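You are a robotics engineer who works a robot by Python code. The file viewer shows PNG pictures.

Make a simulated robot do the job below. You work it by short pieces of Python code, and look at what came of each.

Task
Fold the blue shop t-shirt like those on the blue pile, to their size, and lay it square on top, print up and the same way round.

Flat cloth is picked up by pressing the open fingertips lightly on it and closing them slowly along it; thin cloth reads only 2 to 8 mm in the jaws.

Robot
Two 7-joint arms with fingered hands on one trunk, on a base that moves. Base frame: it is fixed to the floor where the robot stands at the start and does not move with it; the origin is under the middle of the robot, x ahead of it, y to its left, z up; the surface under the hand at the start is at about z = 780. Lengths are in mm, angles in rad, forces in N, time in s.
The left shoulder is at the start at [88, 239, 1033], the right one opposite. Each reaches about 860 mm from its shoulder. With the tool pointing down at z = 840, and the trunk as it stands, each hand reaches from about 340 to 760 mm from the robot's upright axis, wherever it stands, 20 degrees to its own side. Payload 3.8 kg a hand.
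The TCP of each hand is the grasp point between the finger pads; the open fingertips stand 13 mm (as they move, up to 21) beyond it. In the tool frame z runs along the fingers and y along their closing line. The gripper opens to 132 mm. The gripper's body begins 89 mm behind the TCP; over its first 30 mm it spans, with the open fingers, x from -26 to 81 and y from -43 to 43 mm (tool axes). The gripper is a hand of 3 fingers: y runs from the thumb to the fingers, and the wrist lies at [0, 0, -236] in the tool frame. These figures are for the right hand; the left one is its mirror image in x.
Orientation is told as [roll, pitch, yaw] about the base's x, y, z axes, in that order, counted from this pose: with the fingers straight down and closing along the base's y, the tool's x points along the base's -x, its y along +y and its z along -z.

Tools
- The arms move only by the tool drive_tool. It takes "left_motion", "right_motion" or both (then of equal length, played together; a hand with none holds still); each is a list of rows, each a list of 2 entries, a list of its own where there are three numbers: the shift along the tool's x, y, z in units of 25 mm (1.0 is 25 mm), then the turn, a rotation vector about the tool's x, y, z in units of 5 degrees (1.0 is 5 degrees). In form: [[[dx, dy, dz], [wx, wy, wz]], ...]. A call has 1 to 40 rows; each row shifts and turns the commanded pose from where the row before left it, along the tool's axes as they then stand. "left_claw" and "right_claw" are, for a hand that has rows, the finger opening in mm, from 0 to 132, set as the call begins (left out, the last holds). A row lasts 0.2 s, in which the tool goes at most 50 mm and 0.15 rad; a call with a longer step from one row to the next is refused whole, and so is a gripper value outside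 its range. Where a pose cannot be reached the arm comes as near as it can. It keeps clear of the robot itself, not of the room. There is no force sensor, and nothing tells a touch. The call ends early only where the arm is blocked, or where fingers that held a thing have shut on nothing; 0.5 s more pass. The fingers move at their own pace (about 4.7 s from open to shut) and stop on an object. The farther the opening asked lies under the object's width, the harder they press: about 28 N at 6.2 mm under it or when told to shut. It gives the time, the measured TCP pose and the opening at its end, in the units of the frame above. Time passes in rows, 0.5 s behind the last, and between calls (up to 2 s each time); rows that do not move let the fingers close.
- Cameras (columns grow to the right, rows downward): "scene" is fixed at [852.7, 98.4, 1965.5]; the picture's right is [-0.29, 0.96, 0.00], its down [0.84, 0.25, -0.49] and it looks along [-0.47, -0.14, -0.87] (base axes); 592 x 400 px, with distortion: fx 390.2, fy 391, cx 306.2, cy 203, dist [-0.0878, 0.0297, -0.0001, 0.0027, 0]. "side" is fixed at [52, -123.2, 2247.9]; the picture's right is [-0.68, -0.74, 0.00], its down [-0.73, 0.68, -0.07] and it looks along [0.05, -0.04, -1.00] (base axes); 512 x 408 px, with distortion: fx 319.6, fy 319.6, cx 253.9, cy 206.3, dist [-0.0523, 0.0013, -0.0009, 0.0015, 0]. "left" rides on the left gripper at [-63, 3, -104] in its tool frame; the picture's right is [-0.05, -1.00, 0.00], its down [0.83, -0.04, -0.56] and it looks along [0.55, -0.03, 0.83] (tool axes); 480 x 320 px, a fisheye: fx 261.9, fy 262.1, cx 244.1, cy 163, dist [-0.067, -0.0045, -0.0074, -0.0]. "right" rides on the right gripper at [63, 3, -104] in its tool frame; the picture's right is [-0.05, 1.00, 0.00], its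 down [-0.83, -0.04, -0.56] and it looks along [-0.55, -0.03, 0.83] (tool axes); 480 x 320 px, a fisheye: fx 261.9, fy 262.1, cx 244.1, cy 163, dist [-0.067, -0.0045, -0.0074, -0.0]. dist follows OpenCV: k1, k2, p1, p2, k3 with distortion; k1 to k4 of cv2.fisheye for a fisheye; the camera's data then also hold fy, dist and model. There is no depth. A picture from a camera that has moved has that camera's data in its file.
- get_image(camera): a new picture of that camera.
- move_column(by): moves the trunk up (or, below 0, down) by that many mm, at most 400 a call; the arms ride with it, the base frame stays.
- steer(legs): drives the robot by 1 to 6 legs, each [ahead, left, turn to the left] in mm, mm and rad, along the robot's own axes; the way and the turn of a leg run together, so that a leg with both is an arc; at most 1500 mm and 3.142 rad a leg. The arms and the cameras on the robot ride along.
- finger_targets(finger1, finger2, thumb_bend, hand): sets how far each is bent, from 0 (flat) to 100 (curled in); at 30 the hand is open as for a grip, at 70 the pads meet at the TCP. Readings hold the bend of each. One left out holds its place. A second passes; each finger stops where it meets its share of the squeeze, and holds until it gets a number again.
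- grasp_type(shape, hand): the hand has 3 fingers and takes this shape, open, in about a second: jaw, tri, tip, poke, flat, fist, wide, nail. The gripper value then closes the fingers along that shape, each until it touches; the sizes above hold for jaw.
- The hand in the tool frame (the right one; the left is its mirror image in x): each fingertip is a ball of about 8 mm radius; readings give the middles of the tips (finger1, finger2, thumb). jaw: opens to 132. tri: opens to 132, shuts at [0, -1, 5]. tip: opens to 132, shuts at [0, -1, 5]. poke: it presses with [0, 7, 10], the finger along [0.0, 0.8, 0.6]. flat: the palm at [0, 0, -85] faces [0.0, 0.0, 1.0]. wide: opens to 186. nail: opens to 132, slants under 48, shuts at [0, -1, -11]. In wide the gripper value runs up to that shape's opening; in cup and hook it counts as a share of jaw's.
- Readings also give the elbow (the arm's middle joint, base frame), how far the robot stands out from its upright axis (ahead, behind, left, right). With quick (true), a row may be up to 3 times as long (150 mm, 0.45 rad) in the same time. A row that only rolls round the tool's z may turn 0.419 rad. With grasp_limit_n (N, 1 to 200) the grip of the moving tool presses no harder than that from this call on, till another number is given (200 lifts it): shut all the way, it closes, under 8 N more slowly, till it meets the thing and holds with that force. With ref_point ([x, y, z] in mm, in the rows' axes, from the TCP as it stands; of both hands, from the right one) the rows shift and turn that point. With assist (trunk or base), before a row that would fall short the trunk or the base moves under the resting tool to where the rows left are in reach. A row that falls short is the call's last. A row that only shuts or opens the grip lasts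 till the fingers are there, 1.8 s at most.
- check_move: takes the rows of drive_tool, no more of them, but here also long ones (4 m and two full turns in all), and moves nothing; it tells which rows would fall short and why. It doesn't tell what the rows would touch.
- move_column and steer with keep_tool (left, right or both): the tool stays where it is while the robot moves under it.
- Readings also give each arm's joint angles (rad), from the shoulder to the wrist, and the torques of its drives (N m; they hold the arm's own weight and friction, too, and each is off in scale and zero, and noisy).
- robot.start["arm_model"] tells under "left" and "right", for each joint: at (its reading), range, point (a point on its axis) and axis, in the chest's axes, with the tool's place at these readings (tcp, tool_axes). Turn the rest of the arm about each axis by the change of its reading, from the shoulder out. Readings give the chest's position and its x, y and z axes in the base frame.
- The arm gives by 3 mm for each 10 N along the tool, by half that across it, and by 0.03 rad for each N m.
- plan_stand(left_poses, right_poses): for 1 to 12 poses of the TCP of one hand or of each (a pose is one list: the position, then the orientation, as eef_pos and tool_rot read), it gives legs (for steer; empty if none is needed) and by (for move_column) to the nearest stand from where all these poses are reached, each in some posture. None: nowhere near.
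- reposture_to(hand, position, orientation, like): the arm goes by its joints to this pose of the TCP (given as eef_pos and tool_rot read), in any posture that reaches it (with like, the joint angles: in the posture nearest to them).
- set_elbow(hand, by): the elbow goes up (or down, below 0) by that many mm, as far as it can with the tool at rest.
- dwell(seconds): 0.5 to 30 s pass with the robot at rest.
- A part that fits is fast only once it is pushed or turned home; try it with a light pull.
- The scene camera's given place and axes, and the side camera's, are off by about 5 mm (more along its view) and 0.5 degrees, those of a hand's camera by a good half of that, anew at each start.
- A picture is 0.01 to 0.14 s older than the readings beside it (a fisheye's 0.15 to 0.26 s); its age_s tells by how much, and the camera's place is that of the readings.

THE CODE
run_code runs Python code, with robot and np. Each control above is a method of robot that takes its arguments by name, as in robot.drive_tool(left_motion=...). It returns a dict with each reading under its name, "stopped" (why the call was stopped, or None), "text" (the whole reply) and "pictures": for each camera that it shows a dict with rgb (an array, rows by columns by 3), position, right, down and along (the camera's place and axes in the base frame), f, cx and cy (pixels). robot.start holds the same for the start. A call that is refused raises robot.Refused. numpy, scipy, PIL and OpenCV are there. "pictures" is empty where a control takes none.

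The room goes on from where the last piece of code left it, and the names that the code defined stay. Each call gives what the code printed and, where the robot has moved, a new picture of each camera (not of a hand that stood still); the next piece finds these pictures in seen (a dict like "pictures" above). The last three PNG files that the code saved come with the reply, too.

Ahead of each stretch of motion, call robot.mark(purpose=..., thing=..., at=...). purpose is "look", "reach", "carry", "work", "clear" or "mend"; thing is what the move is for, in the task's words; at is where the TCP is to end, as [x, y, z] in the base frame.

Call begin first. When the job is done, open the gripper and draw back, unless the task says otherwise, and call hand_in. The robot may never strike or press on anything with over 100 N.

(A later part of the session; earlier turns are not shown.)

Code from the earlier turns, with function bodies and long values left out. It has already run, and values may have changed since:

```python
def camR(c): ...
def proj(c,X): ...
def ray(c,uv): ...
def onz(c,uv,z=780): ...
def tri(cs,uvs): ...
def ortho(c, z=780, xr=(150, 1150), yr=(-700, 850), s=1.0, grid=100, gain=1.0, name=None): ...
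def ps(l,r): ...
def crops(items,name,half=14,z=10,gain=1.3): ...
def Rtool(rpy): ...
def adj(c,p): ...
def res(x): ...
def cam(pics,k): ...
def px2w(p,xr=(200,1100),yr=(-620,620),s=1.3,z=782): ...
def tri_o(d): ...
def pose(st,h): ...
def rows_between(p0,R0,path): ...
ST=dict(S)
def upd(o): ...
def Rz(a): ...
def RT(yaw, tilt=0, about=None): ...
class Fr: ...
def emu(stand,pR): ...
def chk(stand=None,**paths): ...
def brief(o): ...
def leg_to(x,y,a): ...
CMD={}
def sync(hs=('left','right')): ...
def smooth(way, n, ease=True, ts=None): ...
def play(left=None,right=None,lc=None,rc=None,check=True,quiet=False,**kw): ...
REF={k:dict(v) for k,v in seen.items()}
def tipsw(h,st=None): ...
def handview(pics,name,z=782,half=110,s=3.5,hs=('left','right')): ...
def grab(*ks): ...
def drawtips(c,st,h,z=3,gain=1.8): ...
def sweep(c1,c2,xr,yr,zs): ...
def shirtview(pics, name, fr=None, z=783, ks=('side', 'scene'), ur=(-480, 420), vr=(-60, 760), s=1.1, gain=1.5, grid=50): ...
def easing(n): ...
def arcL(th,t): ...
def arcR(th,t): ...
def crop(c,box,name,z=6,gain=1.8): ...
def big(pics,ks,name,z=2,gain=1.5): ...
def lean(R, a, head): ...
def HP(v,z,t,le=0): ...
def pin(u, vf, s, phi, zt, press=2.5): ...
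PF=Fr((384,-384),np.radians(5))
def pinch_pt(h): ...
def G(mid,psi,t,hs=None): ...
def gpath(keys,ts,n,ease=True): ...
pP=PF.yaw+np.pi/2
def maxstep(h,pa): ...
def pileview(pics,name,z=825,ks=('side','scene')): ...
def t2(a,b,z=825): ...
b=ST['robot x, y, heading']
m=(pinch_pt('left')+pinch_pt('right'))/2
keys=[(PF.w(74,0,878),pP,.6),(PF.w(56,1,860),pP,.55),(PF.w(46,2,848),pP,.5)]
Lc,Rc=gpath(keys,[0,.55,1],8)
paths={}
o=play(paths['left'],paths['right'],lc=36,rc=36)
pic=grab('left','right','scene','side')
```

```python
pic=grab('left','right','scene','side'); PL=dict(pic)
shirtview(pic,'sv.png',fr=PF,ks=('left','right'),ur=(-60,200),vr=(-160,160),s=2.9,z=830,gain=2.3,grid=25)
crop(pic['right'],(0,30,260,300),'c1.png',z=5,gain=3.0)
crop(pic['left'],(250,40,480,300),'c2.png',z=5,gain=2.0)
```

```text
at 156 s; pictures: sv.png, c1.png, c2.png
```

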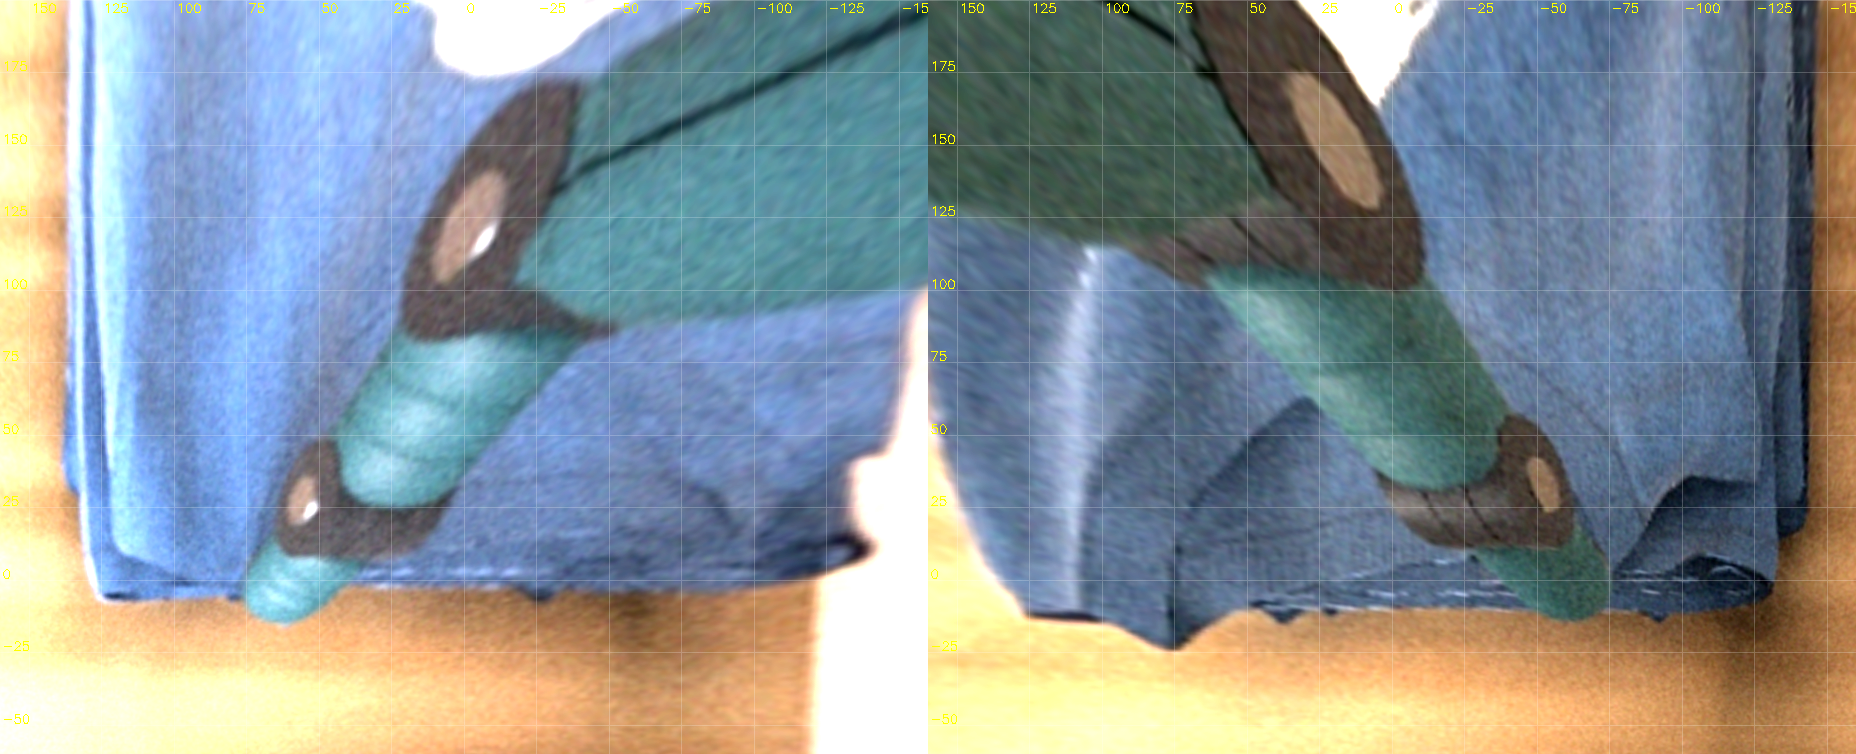

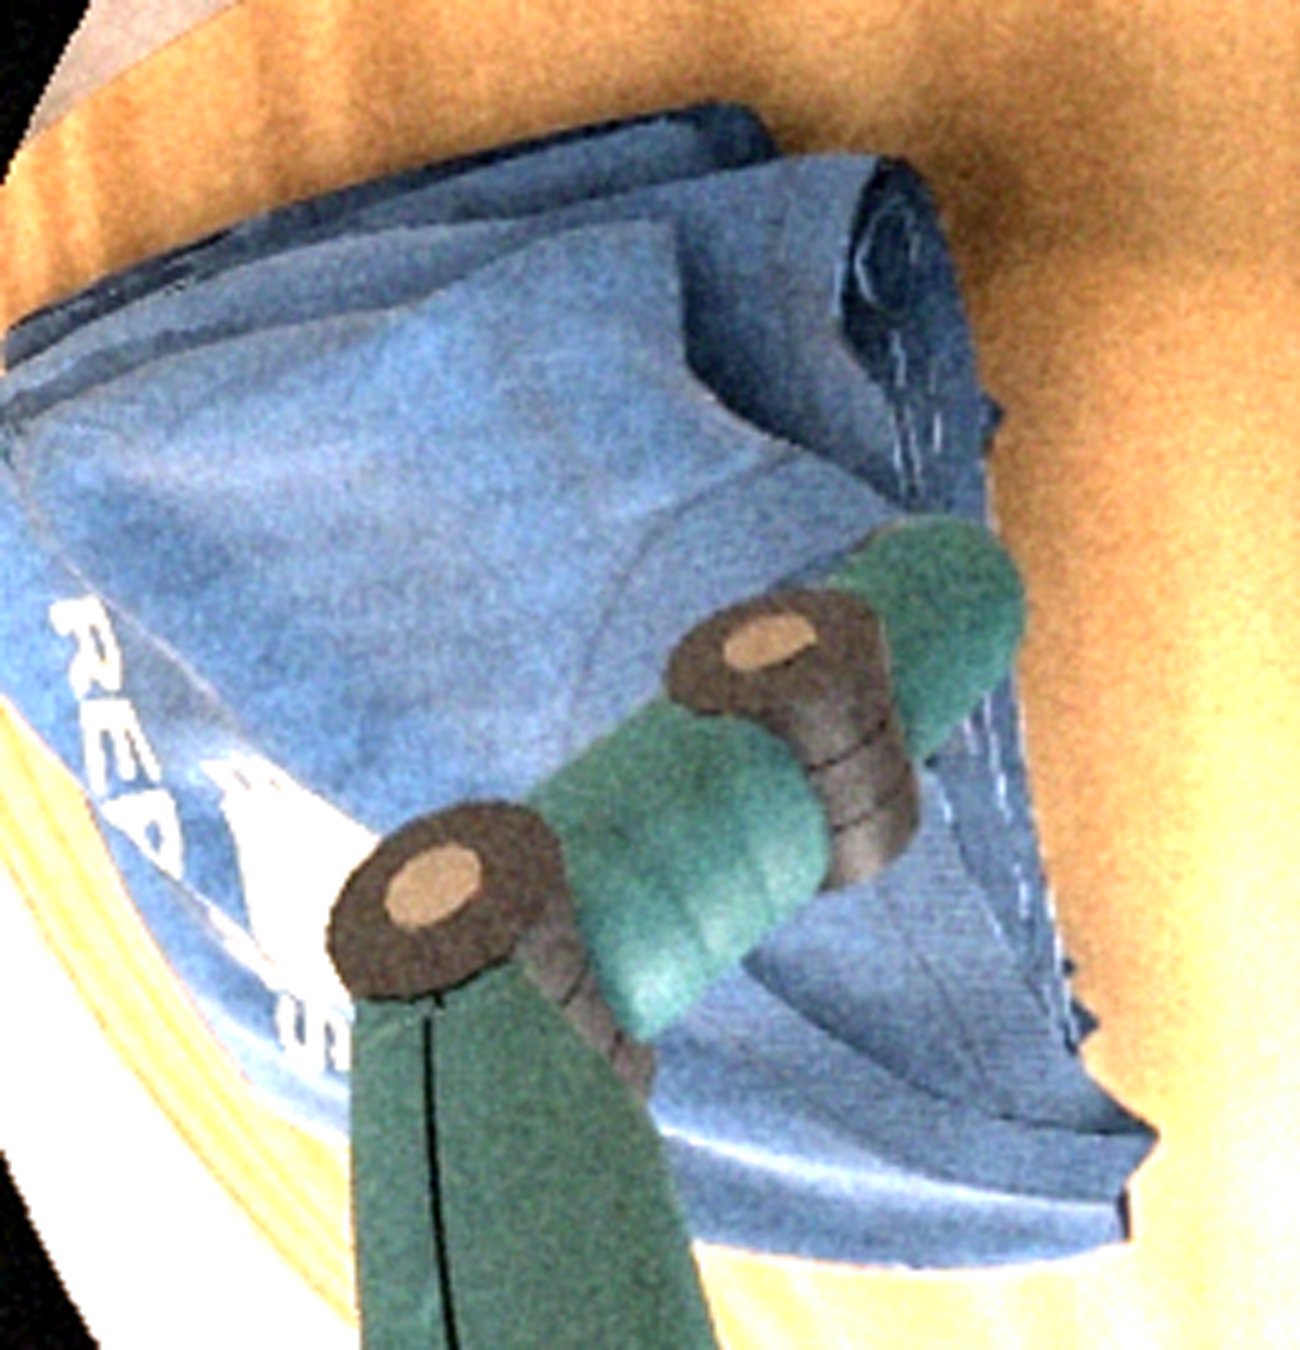

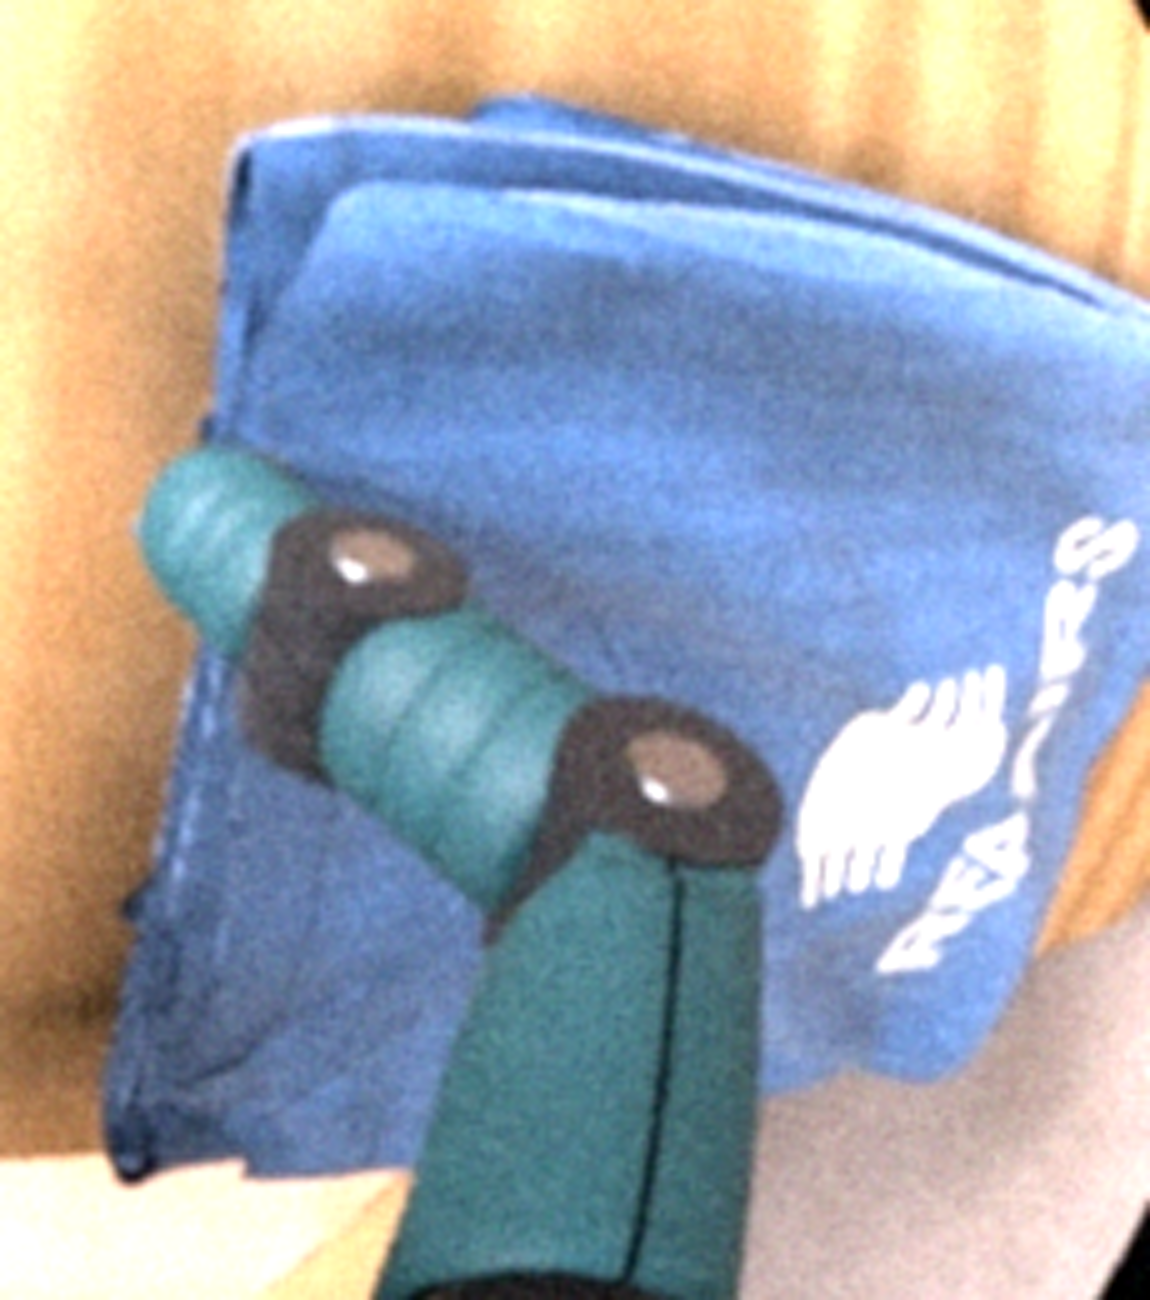

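```python
robot.mark(purpose='mend',thing='blue t-shirt (stroke the right shoulder even with the left)',at=PF.w(50,-98,840).tolist())
R=smooth([CMD['right'],(PF.w(20,-100,890),RT(pP,.04)),(PF.w(74,-97,866),RT(pP,-.02)),(PF.w(75,-97,840),RT(pP,-.02))],13,ts=[0,.35,.72,1])
o=play(None,R,quiet=True); print(o['right_joint torques'])
pic=grab('right','scene'); big(pic,['right'],'hb.png',gain=2.6,z=3)
```

```text
right meas-cmd [ 0.2 -0.3  1.3] [-0.005  0.001  0.002]
[20.31, 3.15, 4.93, -0.36, 0.08, 0.53, -0.17]
at 159 s; pictures: scene, right, side, hb.png
```

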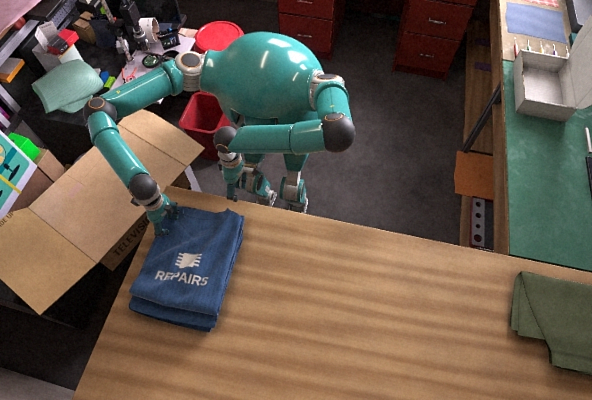

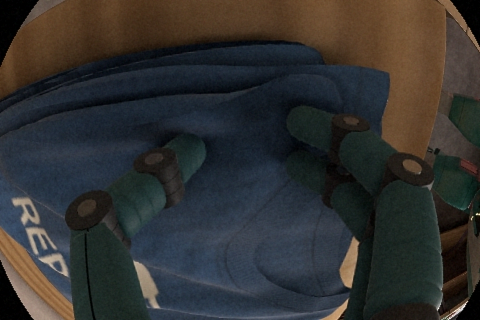

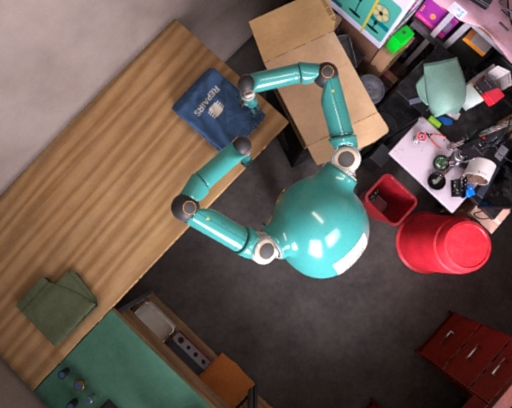

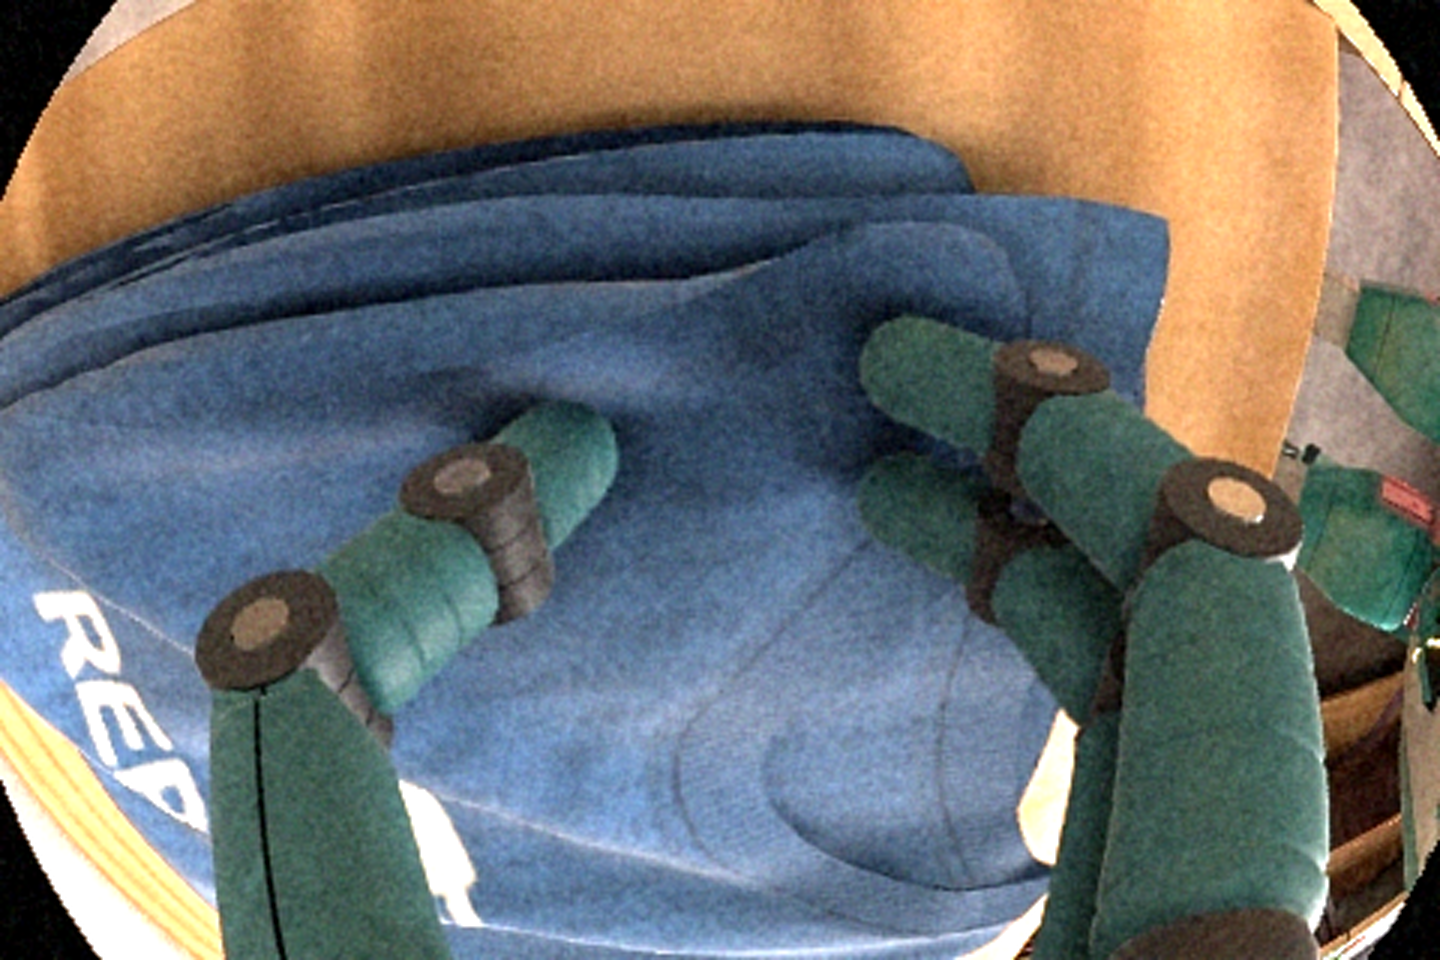

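```python
P=grab('scene','side','left','right')
pileview(P,'pv.png')
handview(P,'hv.png',830)
print(CMD)
```

```text
{'left': (array([ 323.07266943, -284.23051373,  900.        ]), array([[ 8.71557427e-02, -9.91217874e-01,  9.94535204e-02],
       [-9.96194698e-01, -8.67203271e-02,  8.70105558e-03],
       [-2.77555756e-17, -9.98334166e-02, -9.95004165e-01]])), 'right': (array([ 467.1687094 , -474.09420501,  840.        ]), array([[ 8.71557427e-02, -9.95995466e-01, -1.99225657e-02],
       [-9.96194698e-01, -8.71383122e-02, -1.74299865e-03],
       [ 3.46944695e-18,  1.99986667e-02, -9.99800007e-01]]))}
at 159 s; pictures: pv.png, hv.png
```

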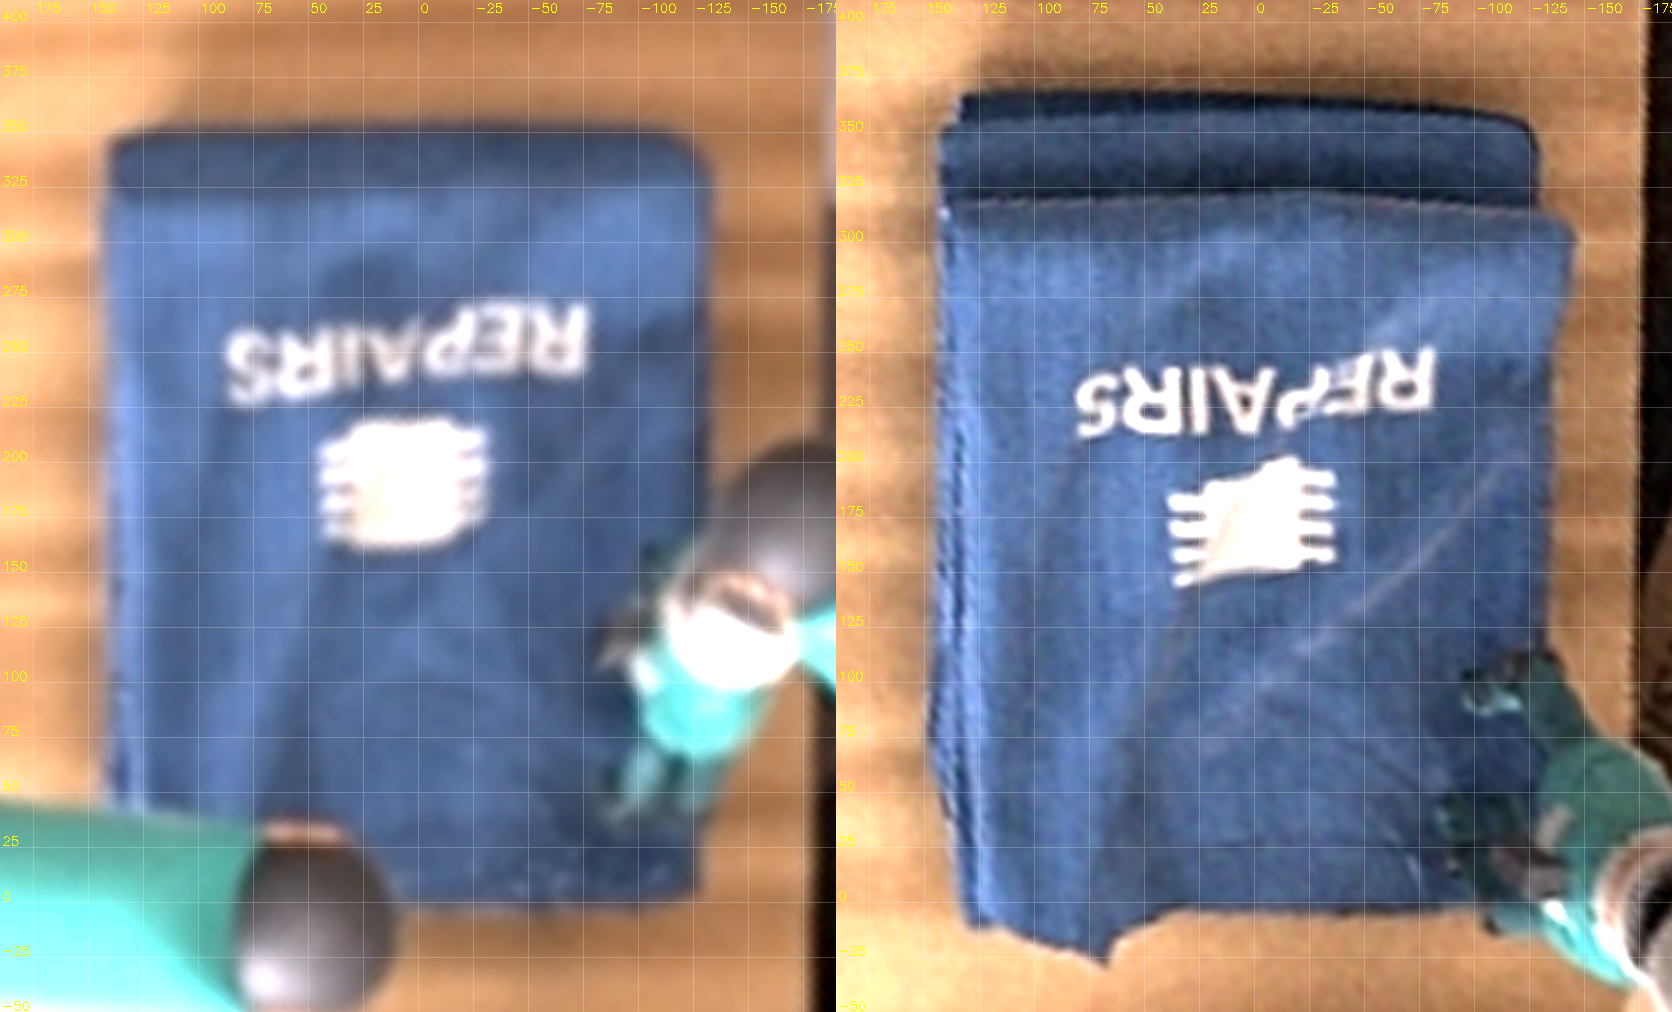

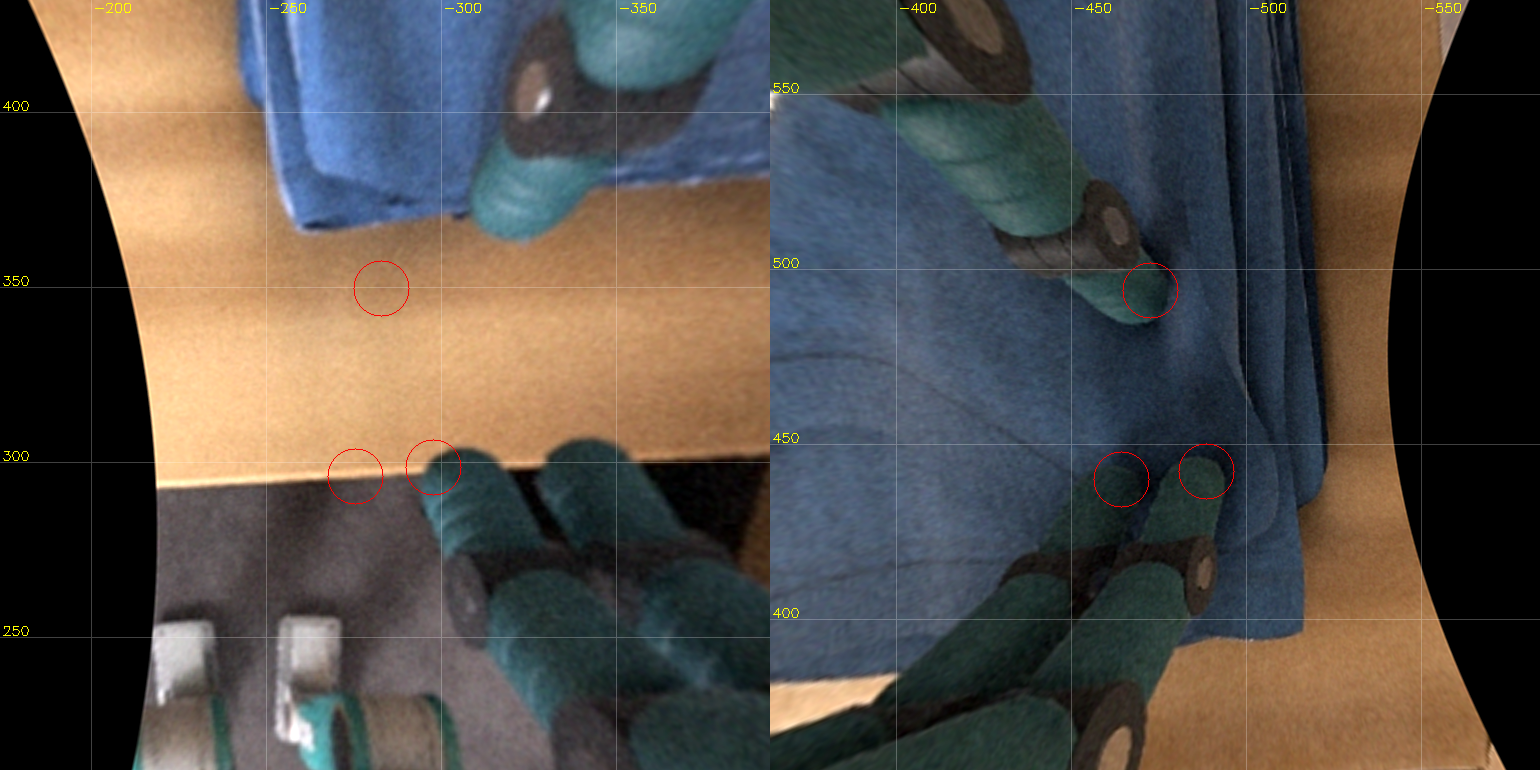

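```python
R=CMD['right'][1]
robot.mark(purpose='mend',thing='blue shop t-shirt',at=[float(x) for x in PF.w(51,-98,841)])
pa=smooth([CMD['right'],(PF.w(51,-98,841.2),R)],5)
o=play(right=pa)
P=grab('scene','side','right')
pileview(P,'pv.png')
big(P,['right'],'r.png',1.6)
```

```text
right meas-cmd [ 0.1 -0.4  0.8] [-0.005 -0.001  0.002]
stopped: None t 160.7 base [-95.0, -326.1, 0.046] chest [-50.3, -322.2, 1044.2]
left [322.9, -284.6, 899.8] [-0.103, 0.004, 1.658] open 36.4 tips [[-11.3, 26.7, 4.9], [11.2, 26.0, 4.6], [0.8, -26.4, 4.0]] 
   q [2.546, 0.874, -1.696, 2.023, -1.253, 1.264, 1.63] tau [17.74, 1.35, 4.11, -3.58, -0.1, -0.04, -0.01] elbow [254.2, -0.9, 1214.0]
right [443.4, -477.6, 842.0] [0.019, 0.005, 1.66] open 36.0 tips [[12.0, 26.1, 5.1], [-12.4, 26.4, 5.9], [0.7, -26.6, 4.1]] 
   q [2.077, 1.161, -1.463, 1.731, 1.749, -1.477, -2.164] tau [19.57, 3.16, 4.18, -0.83, 0.32, 0.11, -0.22] elbow [280.2, -721.9, 1105.8]
at 161 s; pictures: scene, right, side, pv.png, r.png
```

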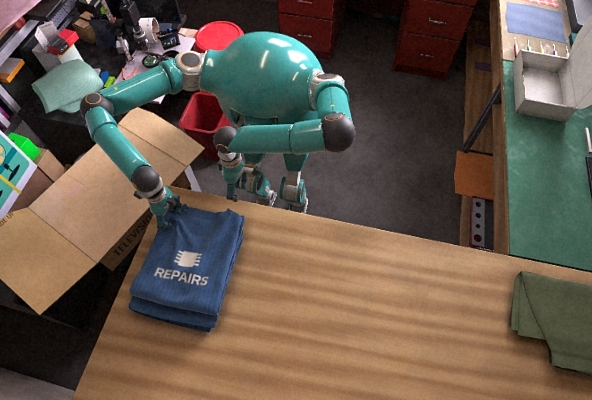

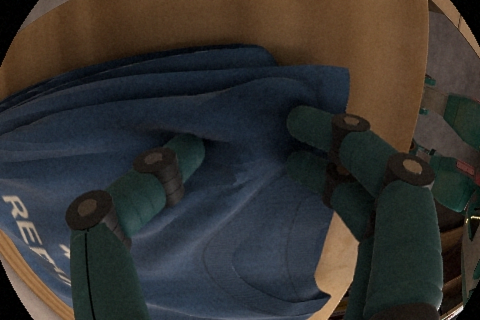

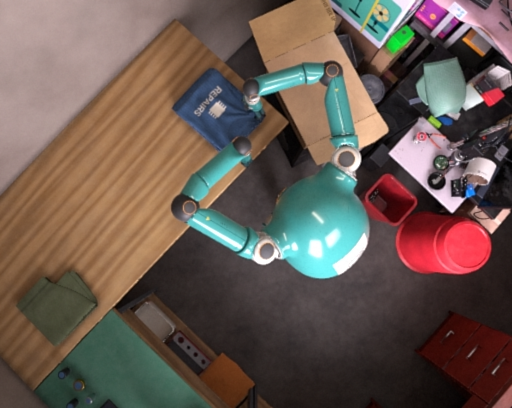

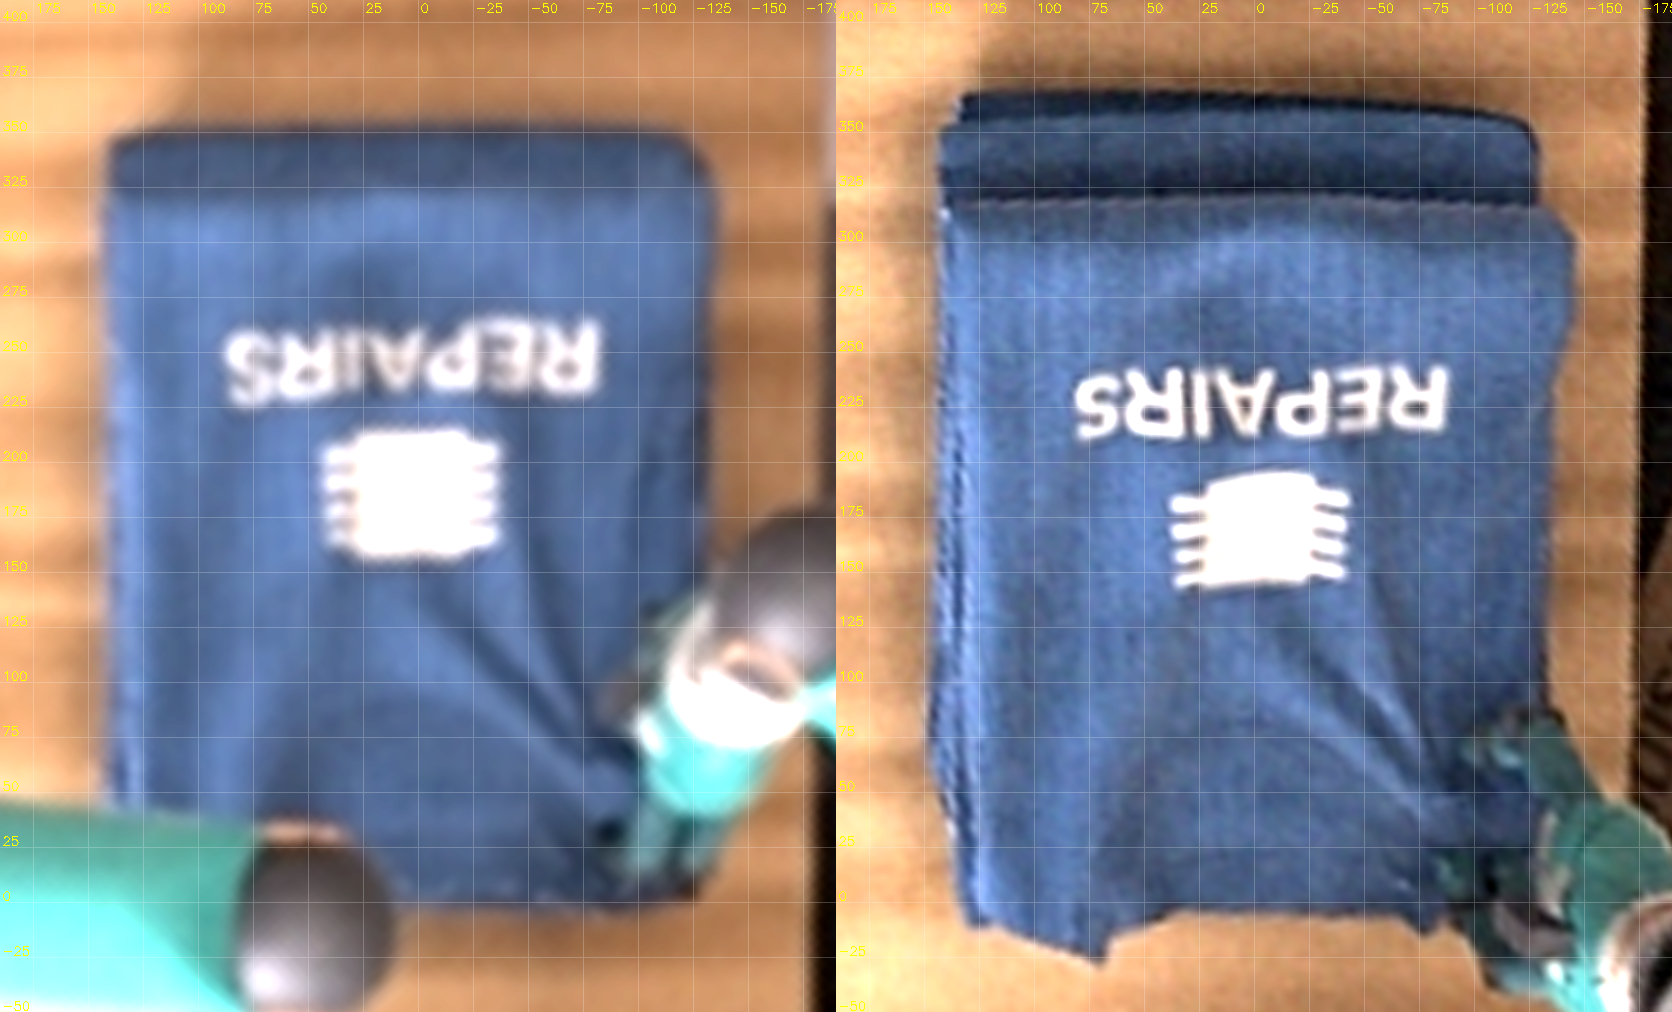

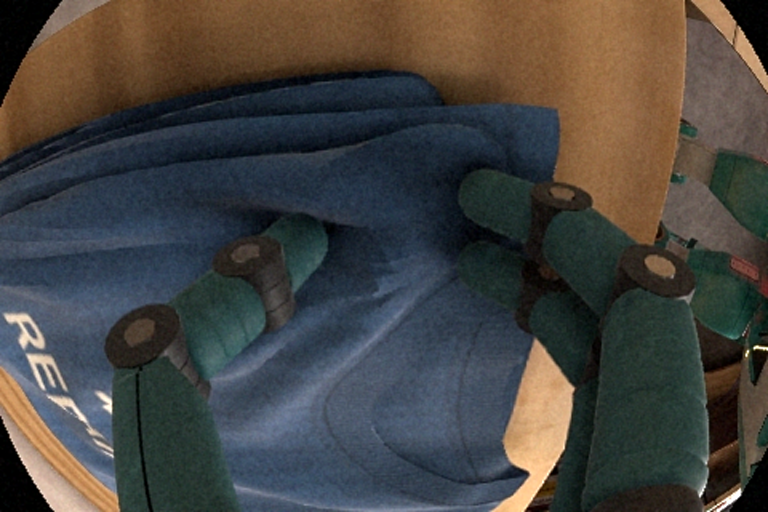

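```python
print({k:v for k,v in ST.items() if 'stand' in k or 'out' in k or 'chest' in k})
for stand in [(60,-326,0.046),(80,-326,0.046),(100,-326,0.046)]:
    for tl in (-0.1,-0.2,-0.3):
        L=[(PF.w(310,85,880),RT(pP,tl)),(PF.w(310,85,835),RT(pP,tl)),(PF.w(365,85,845),RT(pP,tl))]
        Rr=[(PF.w(310,-80,880),RT(pP,tl)),(PF.w(310,-80,835),RT(pP,tl)),(PF.w(365,-80,845),RT(pP,tl))]
        print(stand,tl,chk(stand,left=L,right=Rr)[:420].replace('\n',' | '))
shirtview(REF,'ref.png',fr=PF,ur=(-50,410),vr=(-190,190),s=2.2,z=815,gain=1.7,grid=25,ks=('side','scene'))
```

```text
{'stands out': [600.0, 280.0, 370.0, 480.0], 'chest position': [-50.3, -322.2, 1044.2], 'chest axes': [[0.8698, 0.0427, -0.4916], [-0.0491, 0.9988, -0.0001], [0.491, 0.0242, 0.8708]], "left joints allow a turn about the tool's z of": [4.712, -1.571], "right joints allow a turn about the tool's z of": [5.236, -0.698]}
(60, -326, 0.046) -0.1 left hand would fall short: row 3 (row 3: the arm is stretched; short by 28.0 mm and 0.0 rad; no clear posture reaches the last pose from here; it does with the base 100.0 mm ahead and 0.0 to the left; it does with the tool turned by [0.052, -0.524, 0.0] rad about the base axes; with assist the robot looks for a place from which the rows are in reach) | right hand would fall short: row 3 (row 3: the arm is stretched; s
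(60, -326, 0.046) -0.2 left hand would fall short: row 3 (row 3: the arm is stretched; short by 52.0 mm and 0.0 rad; no clear posture reaches the last pose from here; it does with the base 100.0 mm ahead and 0.0 to the left; it does with the tool turned by [0.052, -0.524, 0.0] rad about the base axes; with assist the robot looks for a place from which the rows are in reach) | right hand would fall short: row 3 (row 3: the arm is stretched; s
(60, -326, 0.046) -0.3 left hand would fall short: row 1, 2, 3 (row 1: the arm is stretched; short by 16.0 mm and 0.035 rad; no clear posture reaches the last pose from here; it does with the base 200.0 mm ahead and 0.0 to the left; it does with the tool turned by [0.052, -0.524, 0.0] rad about the base axes; with assist the robot looks for a place from which the rows are in reach) | right hand would fall short: row 3 (row 3: the arm is stre
(80, -326, 0.046) -0.1 left hand would fall short: row 3 (row 3: the arm is stretched; short by 8.0 mm and 0.0 rad; no clear posture reaches the last pose from here; it does with the base 100.0 mm ahead and 0.0 to the left; it does with the tool turned by [0.017, -0.262, 0.0] rad about the base axes; with assist the robot looks for a place from which the rows are in reach)
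(80, -326, 0.046) -0.2 left hand would fall short: row 3 (row 3: the arm is stretched; short by 31.0 mm and 0.0 rad; no clear posture reaches the last pose from here; it does with the base 100.0 mm ahead and 0.0 to the left; it does with the tool turned by [0.052, -0.524, 0.0] rad about the base axes; with assist the robot looks for a place from which the rows are in reach) | right hand would fall short: row 3 (row 3: the arm is stretched; s
(80, -326, 0.046) -0.3 left hand would fall short: row 3 (row 3: the arm is stretched; short by 54.0 mm and 0.0 rad; no clear posture reaches the last pose from here; it does with the base 100.0 mm ahead and 0.0 to the left; it does with the tool turned by [0.052, -0.524, 0.0] rad about the base axes; with assist the robot looks for a place from which the rows are in reach) | right hand would fall short: row 3 (row 3: the arm is stretched; s
(100, -326, 0.046) -0.1 every row is in reach
(100, -326, 0.046) -0.2 left hand would fall short: row 3 (row 3: the arm is stretched; short by 10.0 mm and 0.0 rad; no clear posture reaches the last pose from here; it does with the base 100.0 mm ahead and 0.0 to the left; it does with the tool turned by [0.017, -0.262, 0.0] rad about the base axes; with assist the robot looks for a place from which the rows are in reach)
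(100, -326, 0.046) -0.3 left hand would fall short: row 3 (row 3: the arm is stretched; short by 33.0 mm and 0.0 rad; no clear posture reaches the last pose from here; it does with the base 100.0 mm ahead and 0.0 to the left; it does with the tool turned by [0.052, -0.524, 0.0] rad about the base axes; with assist the robot looks for a place from which the rows are in reach) | right hand would fall short: row 3 (row 3: the arm is stretched; s
at 161 s; pictures: scene, side, ref.png
```

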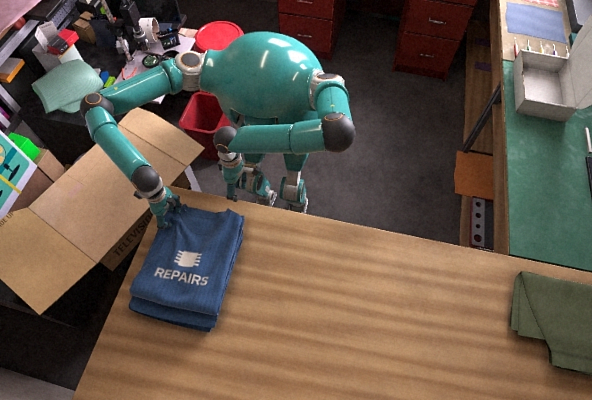

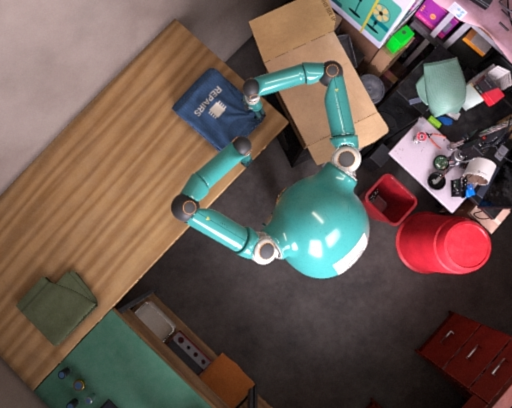

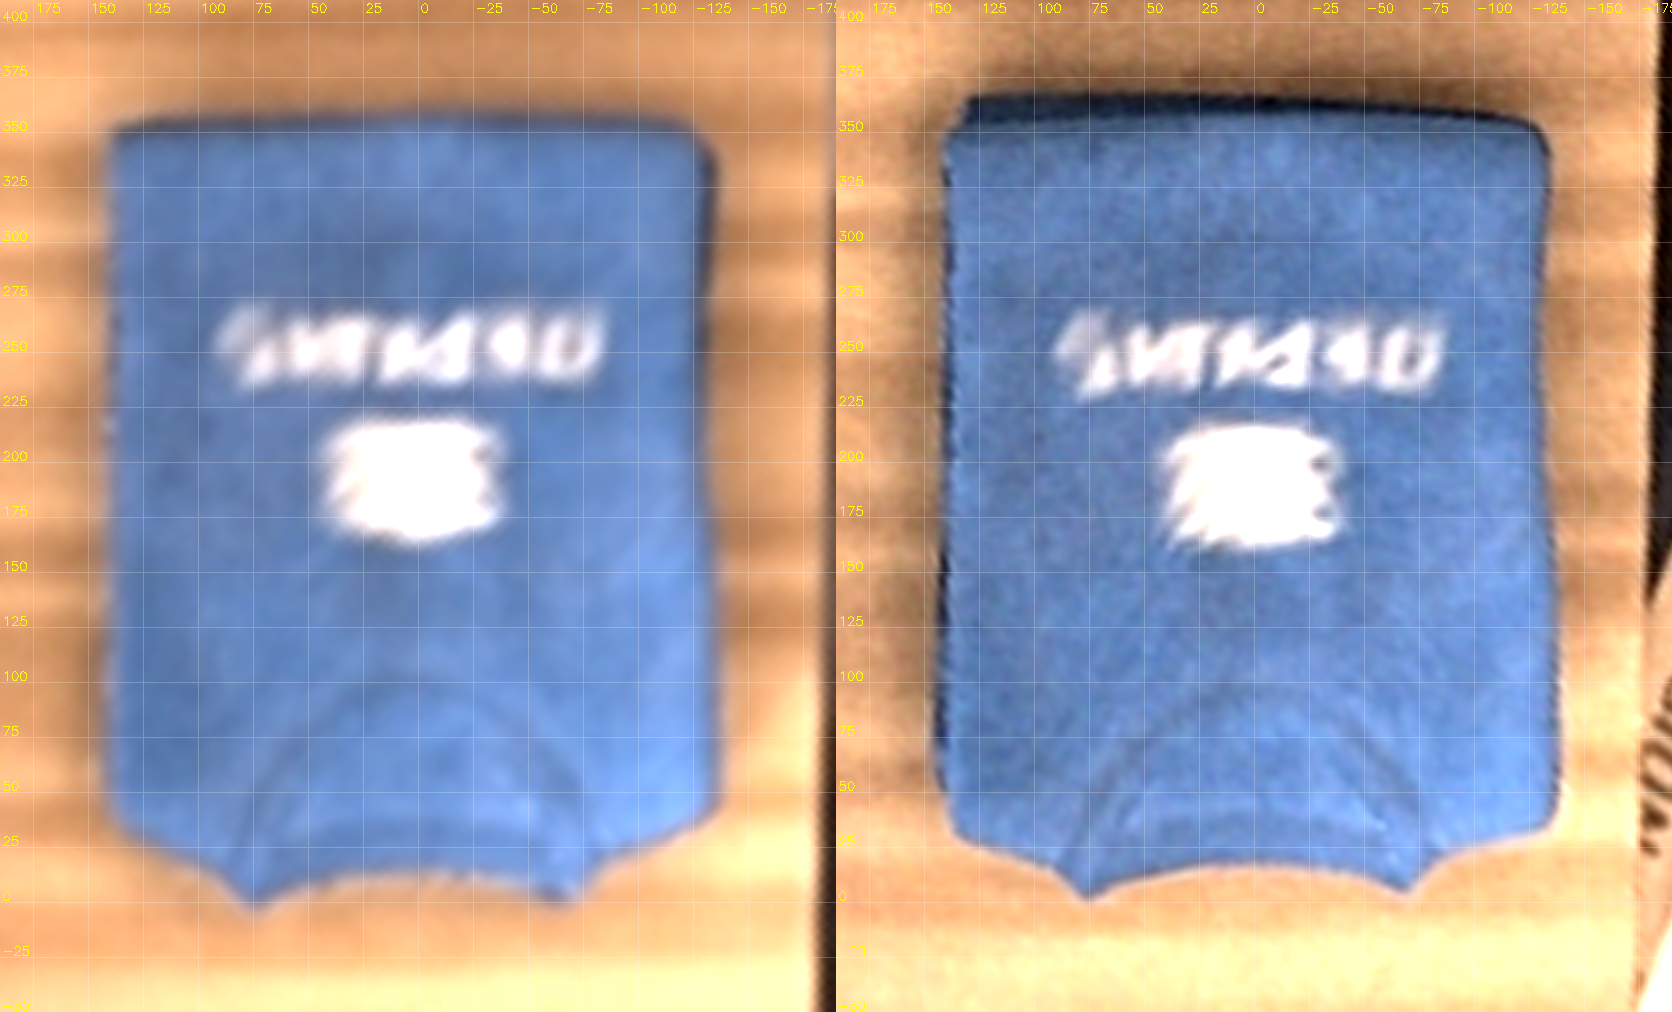

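```python
robot.mark(purpose='mend',thing='blue shop t-shirt',at=[float(x) for x in PF.w(105,-85,910)])
Rr=CMD['right'][1]
n=9
pr=smooth([CMD['right'],(PF.w(51,-98,872),Rr),(PF.w(70,-93,900),RT(pP,-0.05)),(PF.w(108,-80,912),RT(pP,-0.1))],n)
pl=smooth([CMD['left'],(PF.w(20,100,912),RT(pP,0)),(PF.w(108,95,912),RT(pP,-0.1))],n)
o=play(left=pl,right=pr)
P=grab('scene','side','left','right')
pileview(P,'pv.png')
big(P,['left','right'],'r.png',1.6)
```

```text
left meas-cmd [-0.6 -0.2 -0.5] [ 0.003  0.001 -0.   ]
right meas-cmd [-0.5  0.1 -0.2] [ 0.    -0.002  0.002]
stopped: None t 162.9 base [-95.0, -326.1, 0.046] chest [-49.8, -322.3, 1042.5]
left [482.7, -280.1, 911.5] [0.101, -0.003, 1.658] open 36.4 tips [[-11.3, 26.7, 4.9], [11.2, 26.0, 4.6], [0.8, -26.4, 4.0]] 
   q [2.384, 0.62, -1.674, 1.077, -1.065, 1.564, 0.949] tau [25.76, 3.11, 3.9, -3.38, 0.01, 0.02, -0.05] elbow [292.9, -70.2, 1154.1]
right [498.1, -454.2, 911.8] [0.098, 0.0, 1.66] open 36.0 tips [[12.0, 26.1, 5.1], [-12.4, 26.4, 5.9], [0.7, -26.6, 4.1]] 
   q [2.206, 0.965, -1.442, 1.292, 1.871, -1.688, -2.365] tau [24.5, 3.43, 4.75, -0.85, 0.02, 0.23, -0.23] elbow [306.0, -657.9, 1126.0]
at 163 s; pictures: scene, right, left, side, pv.png, r.png
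```

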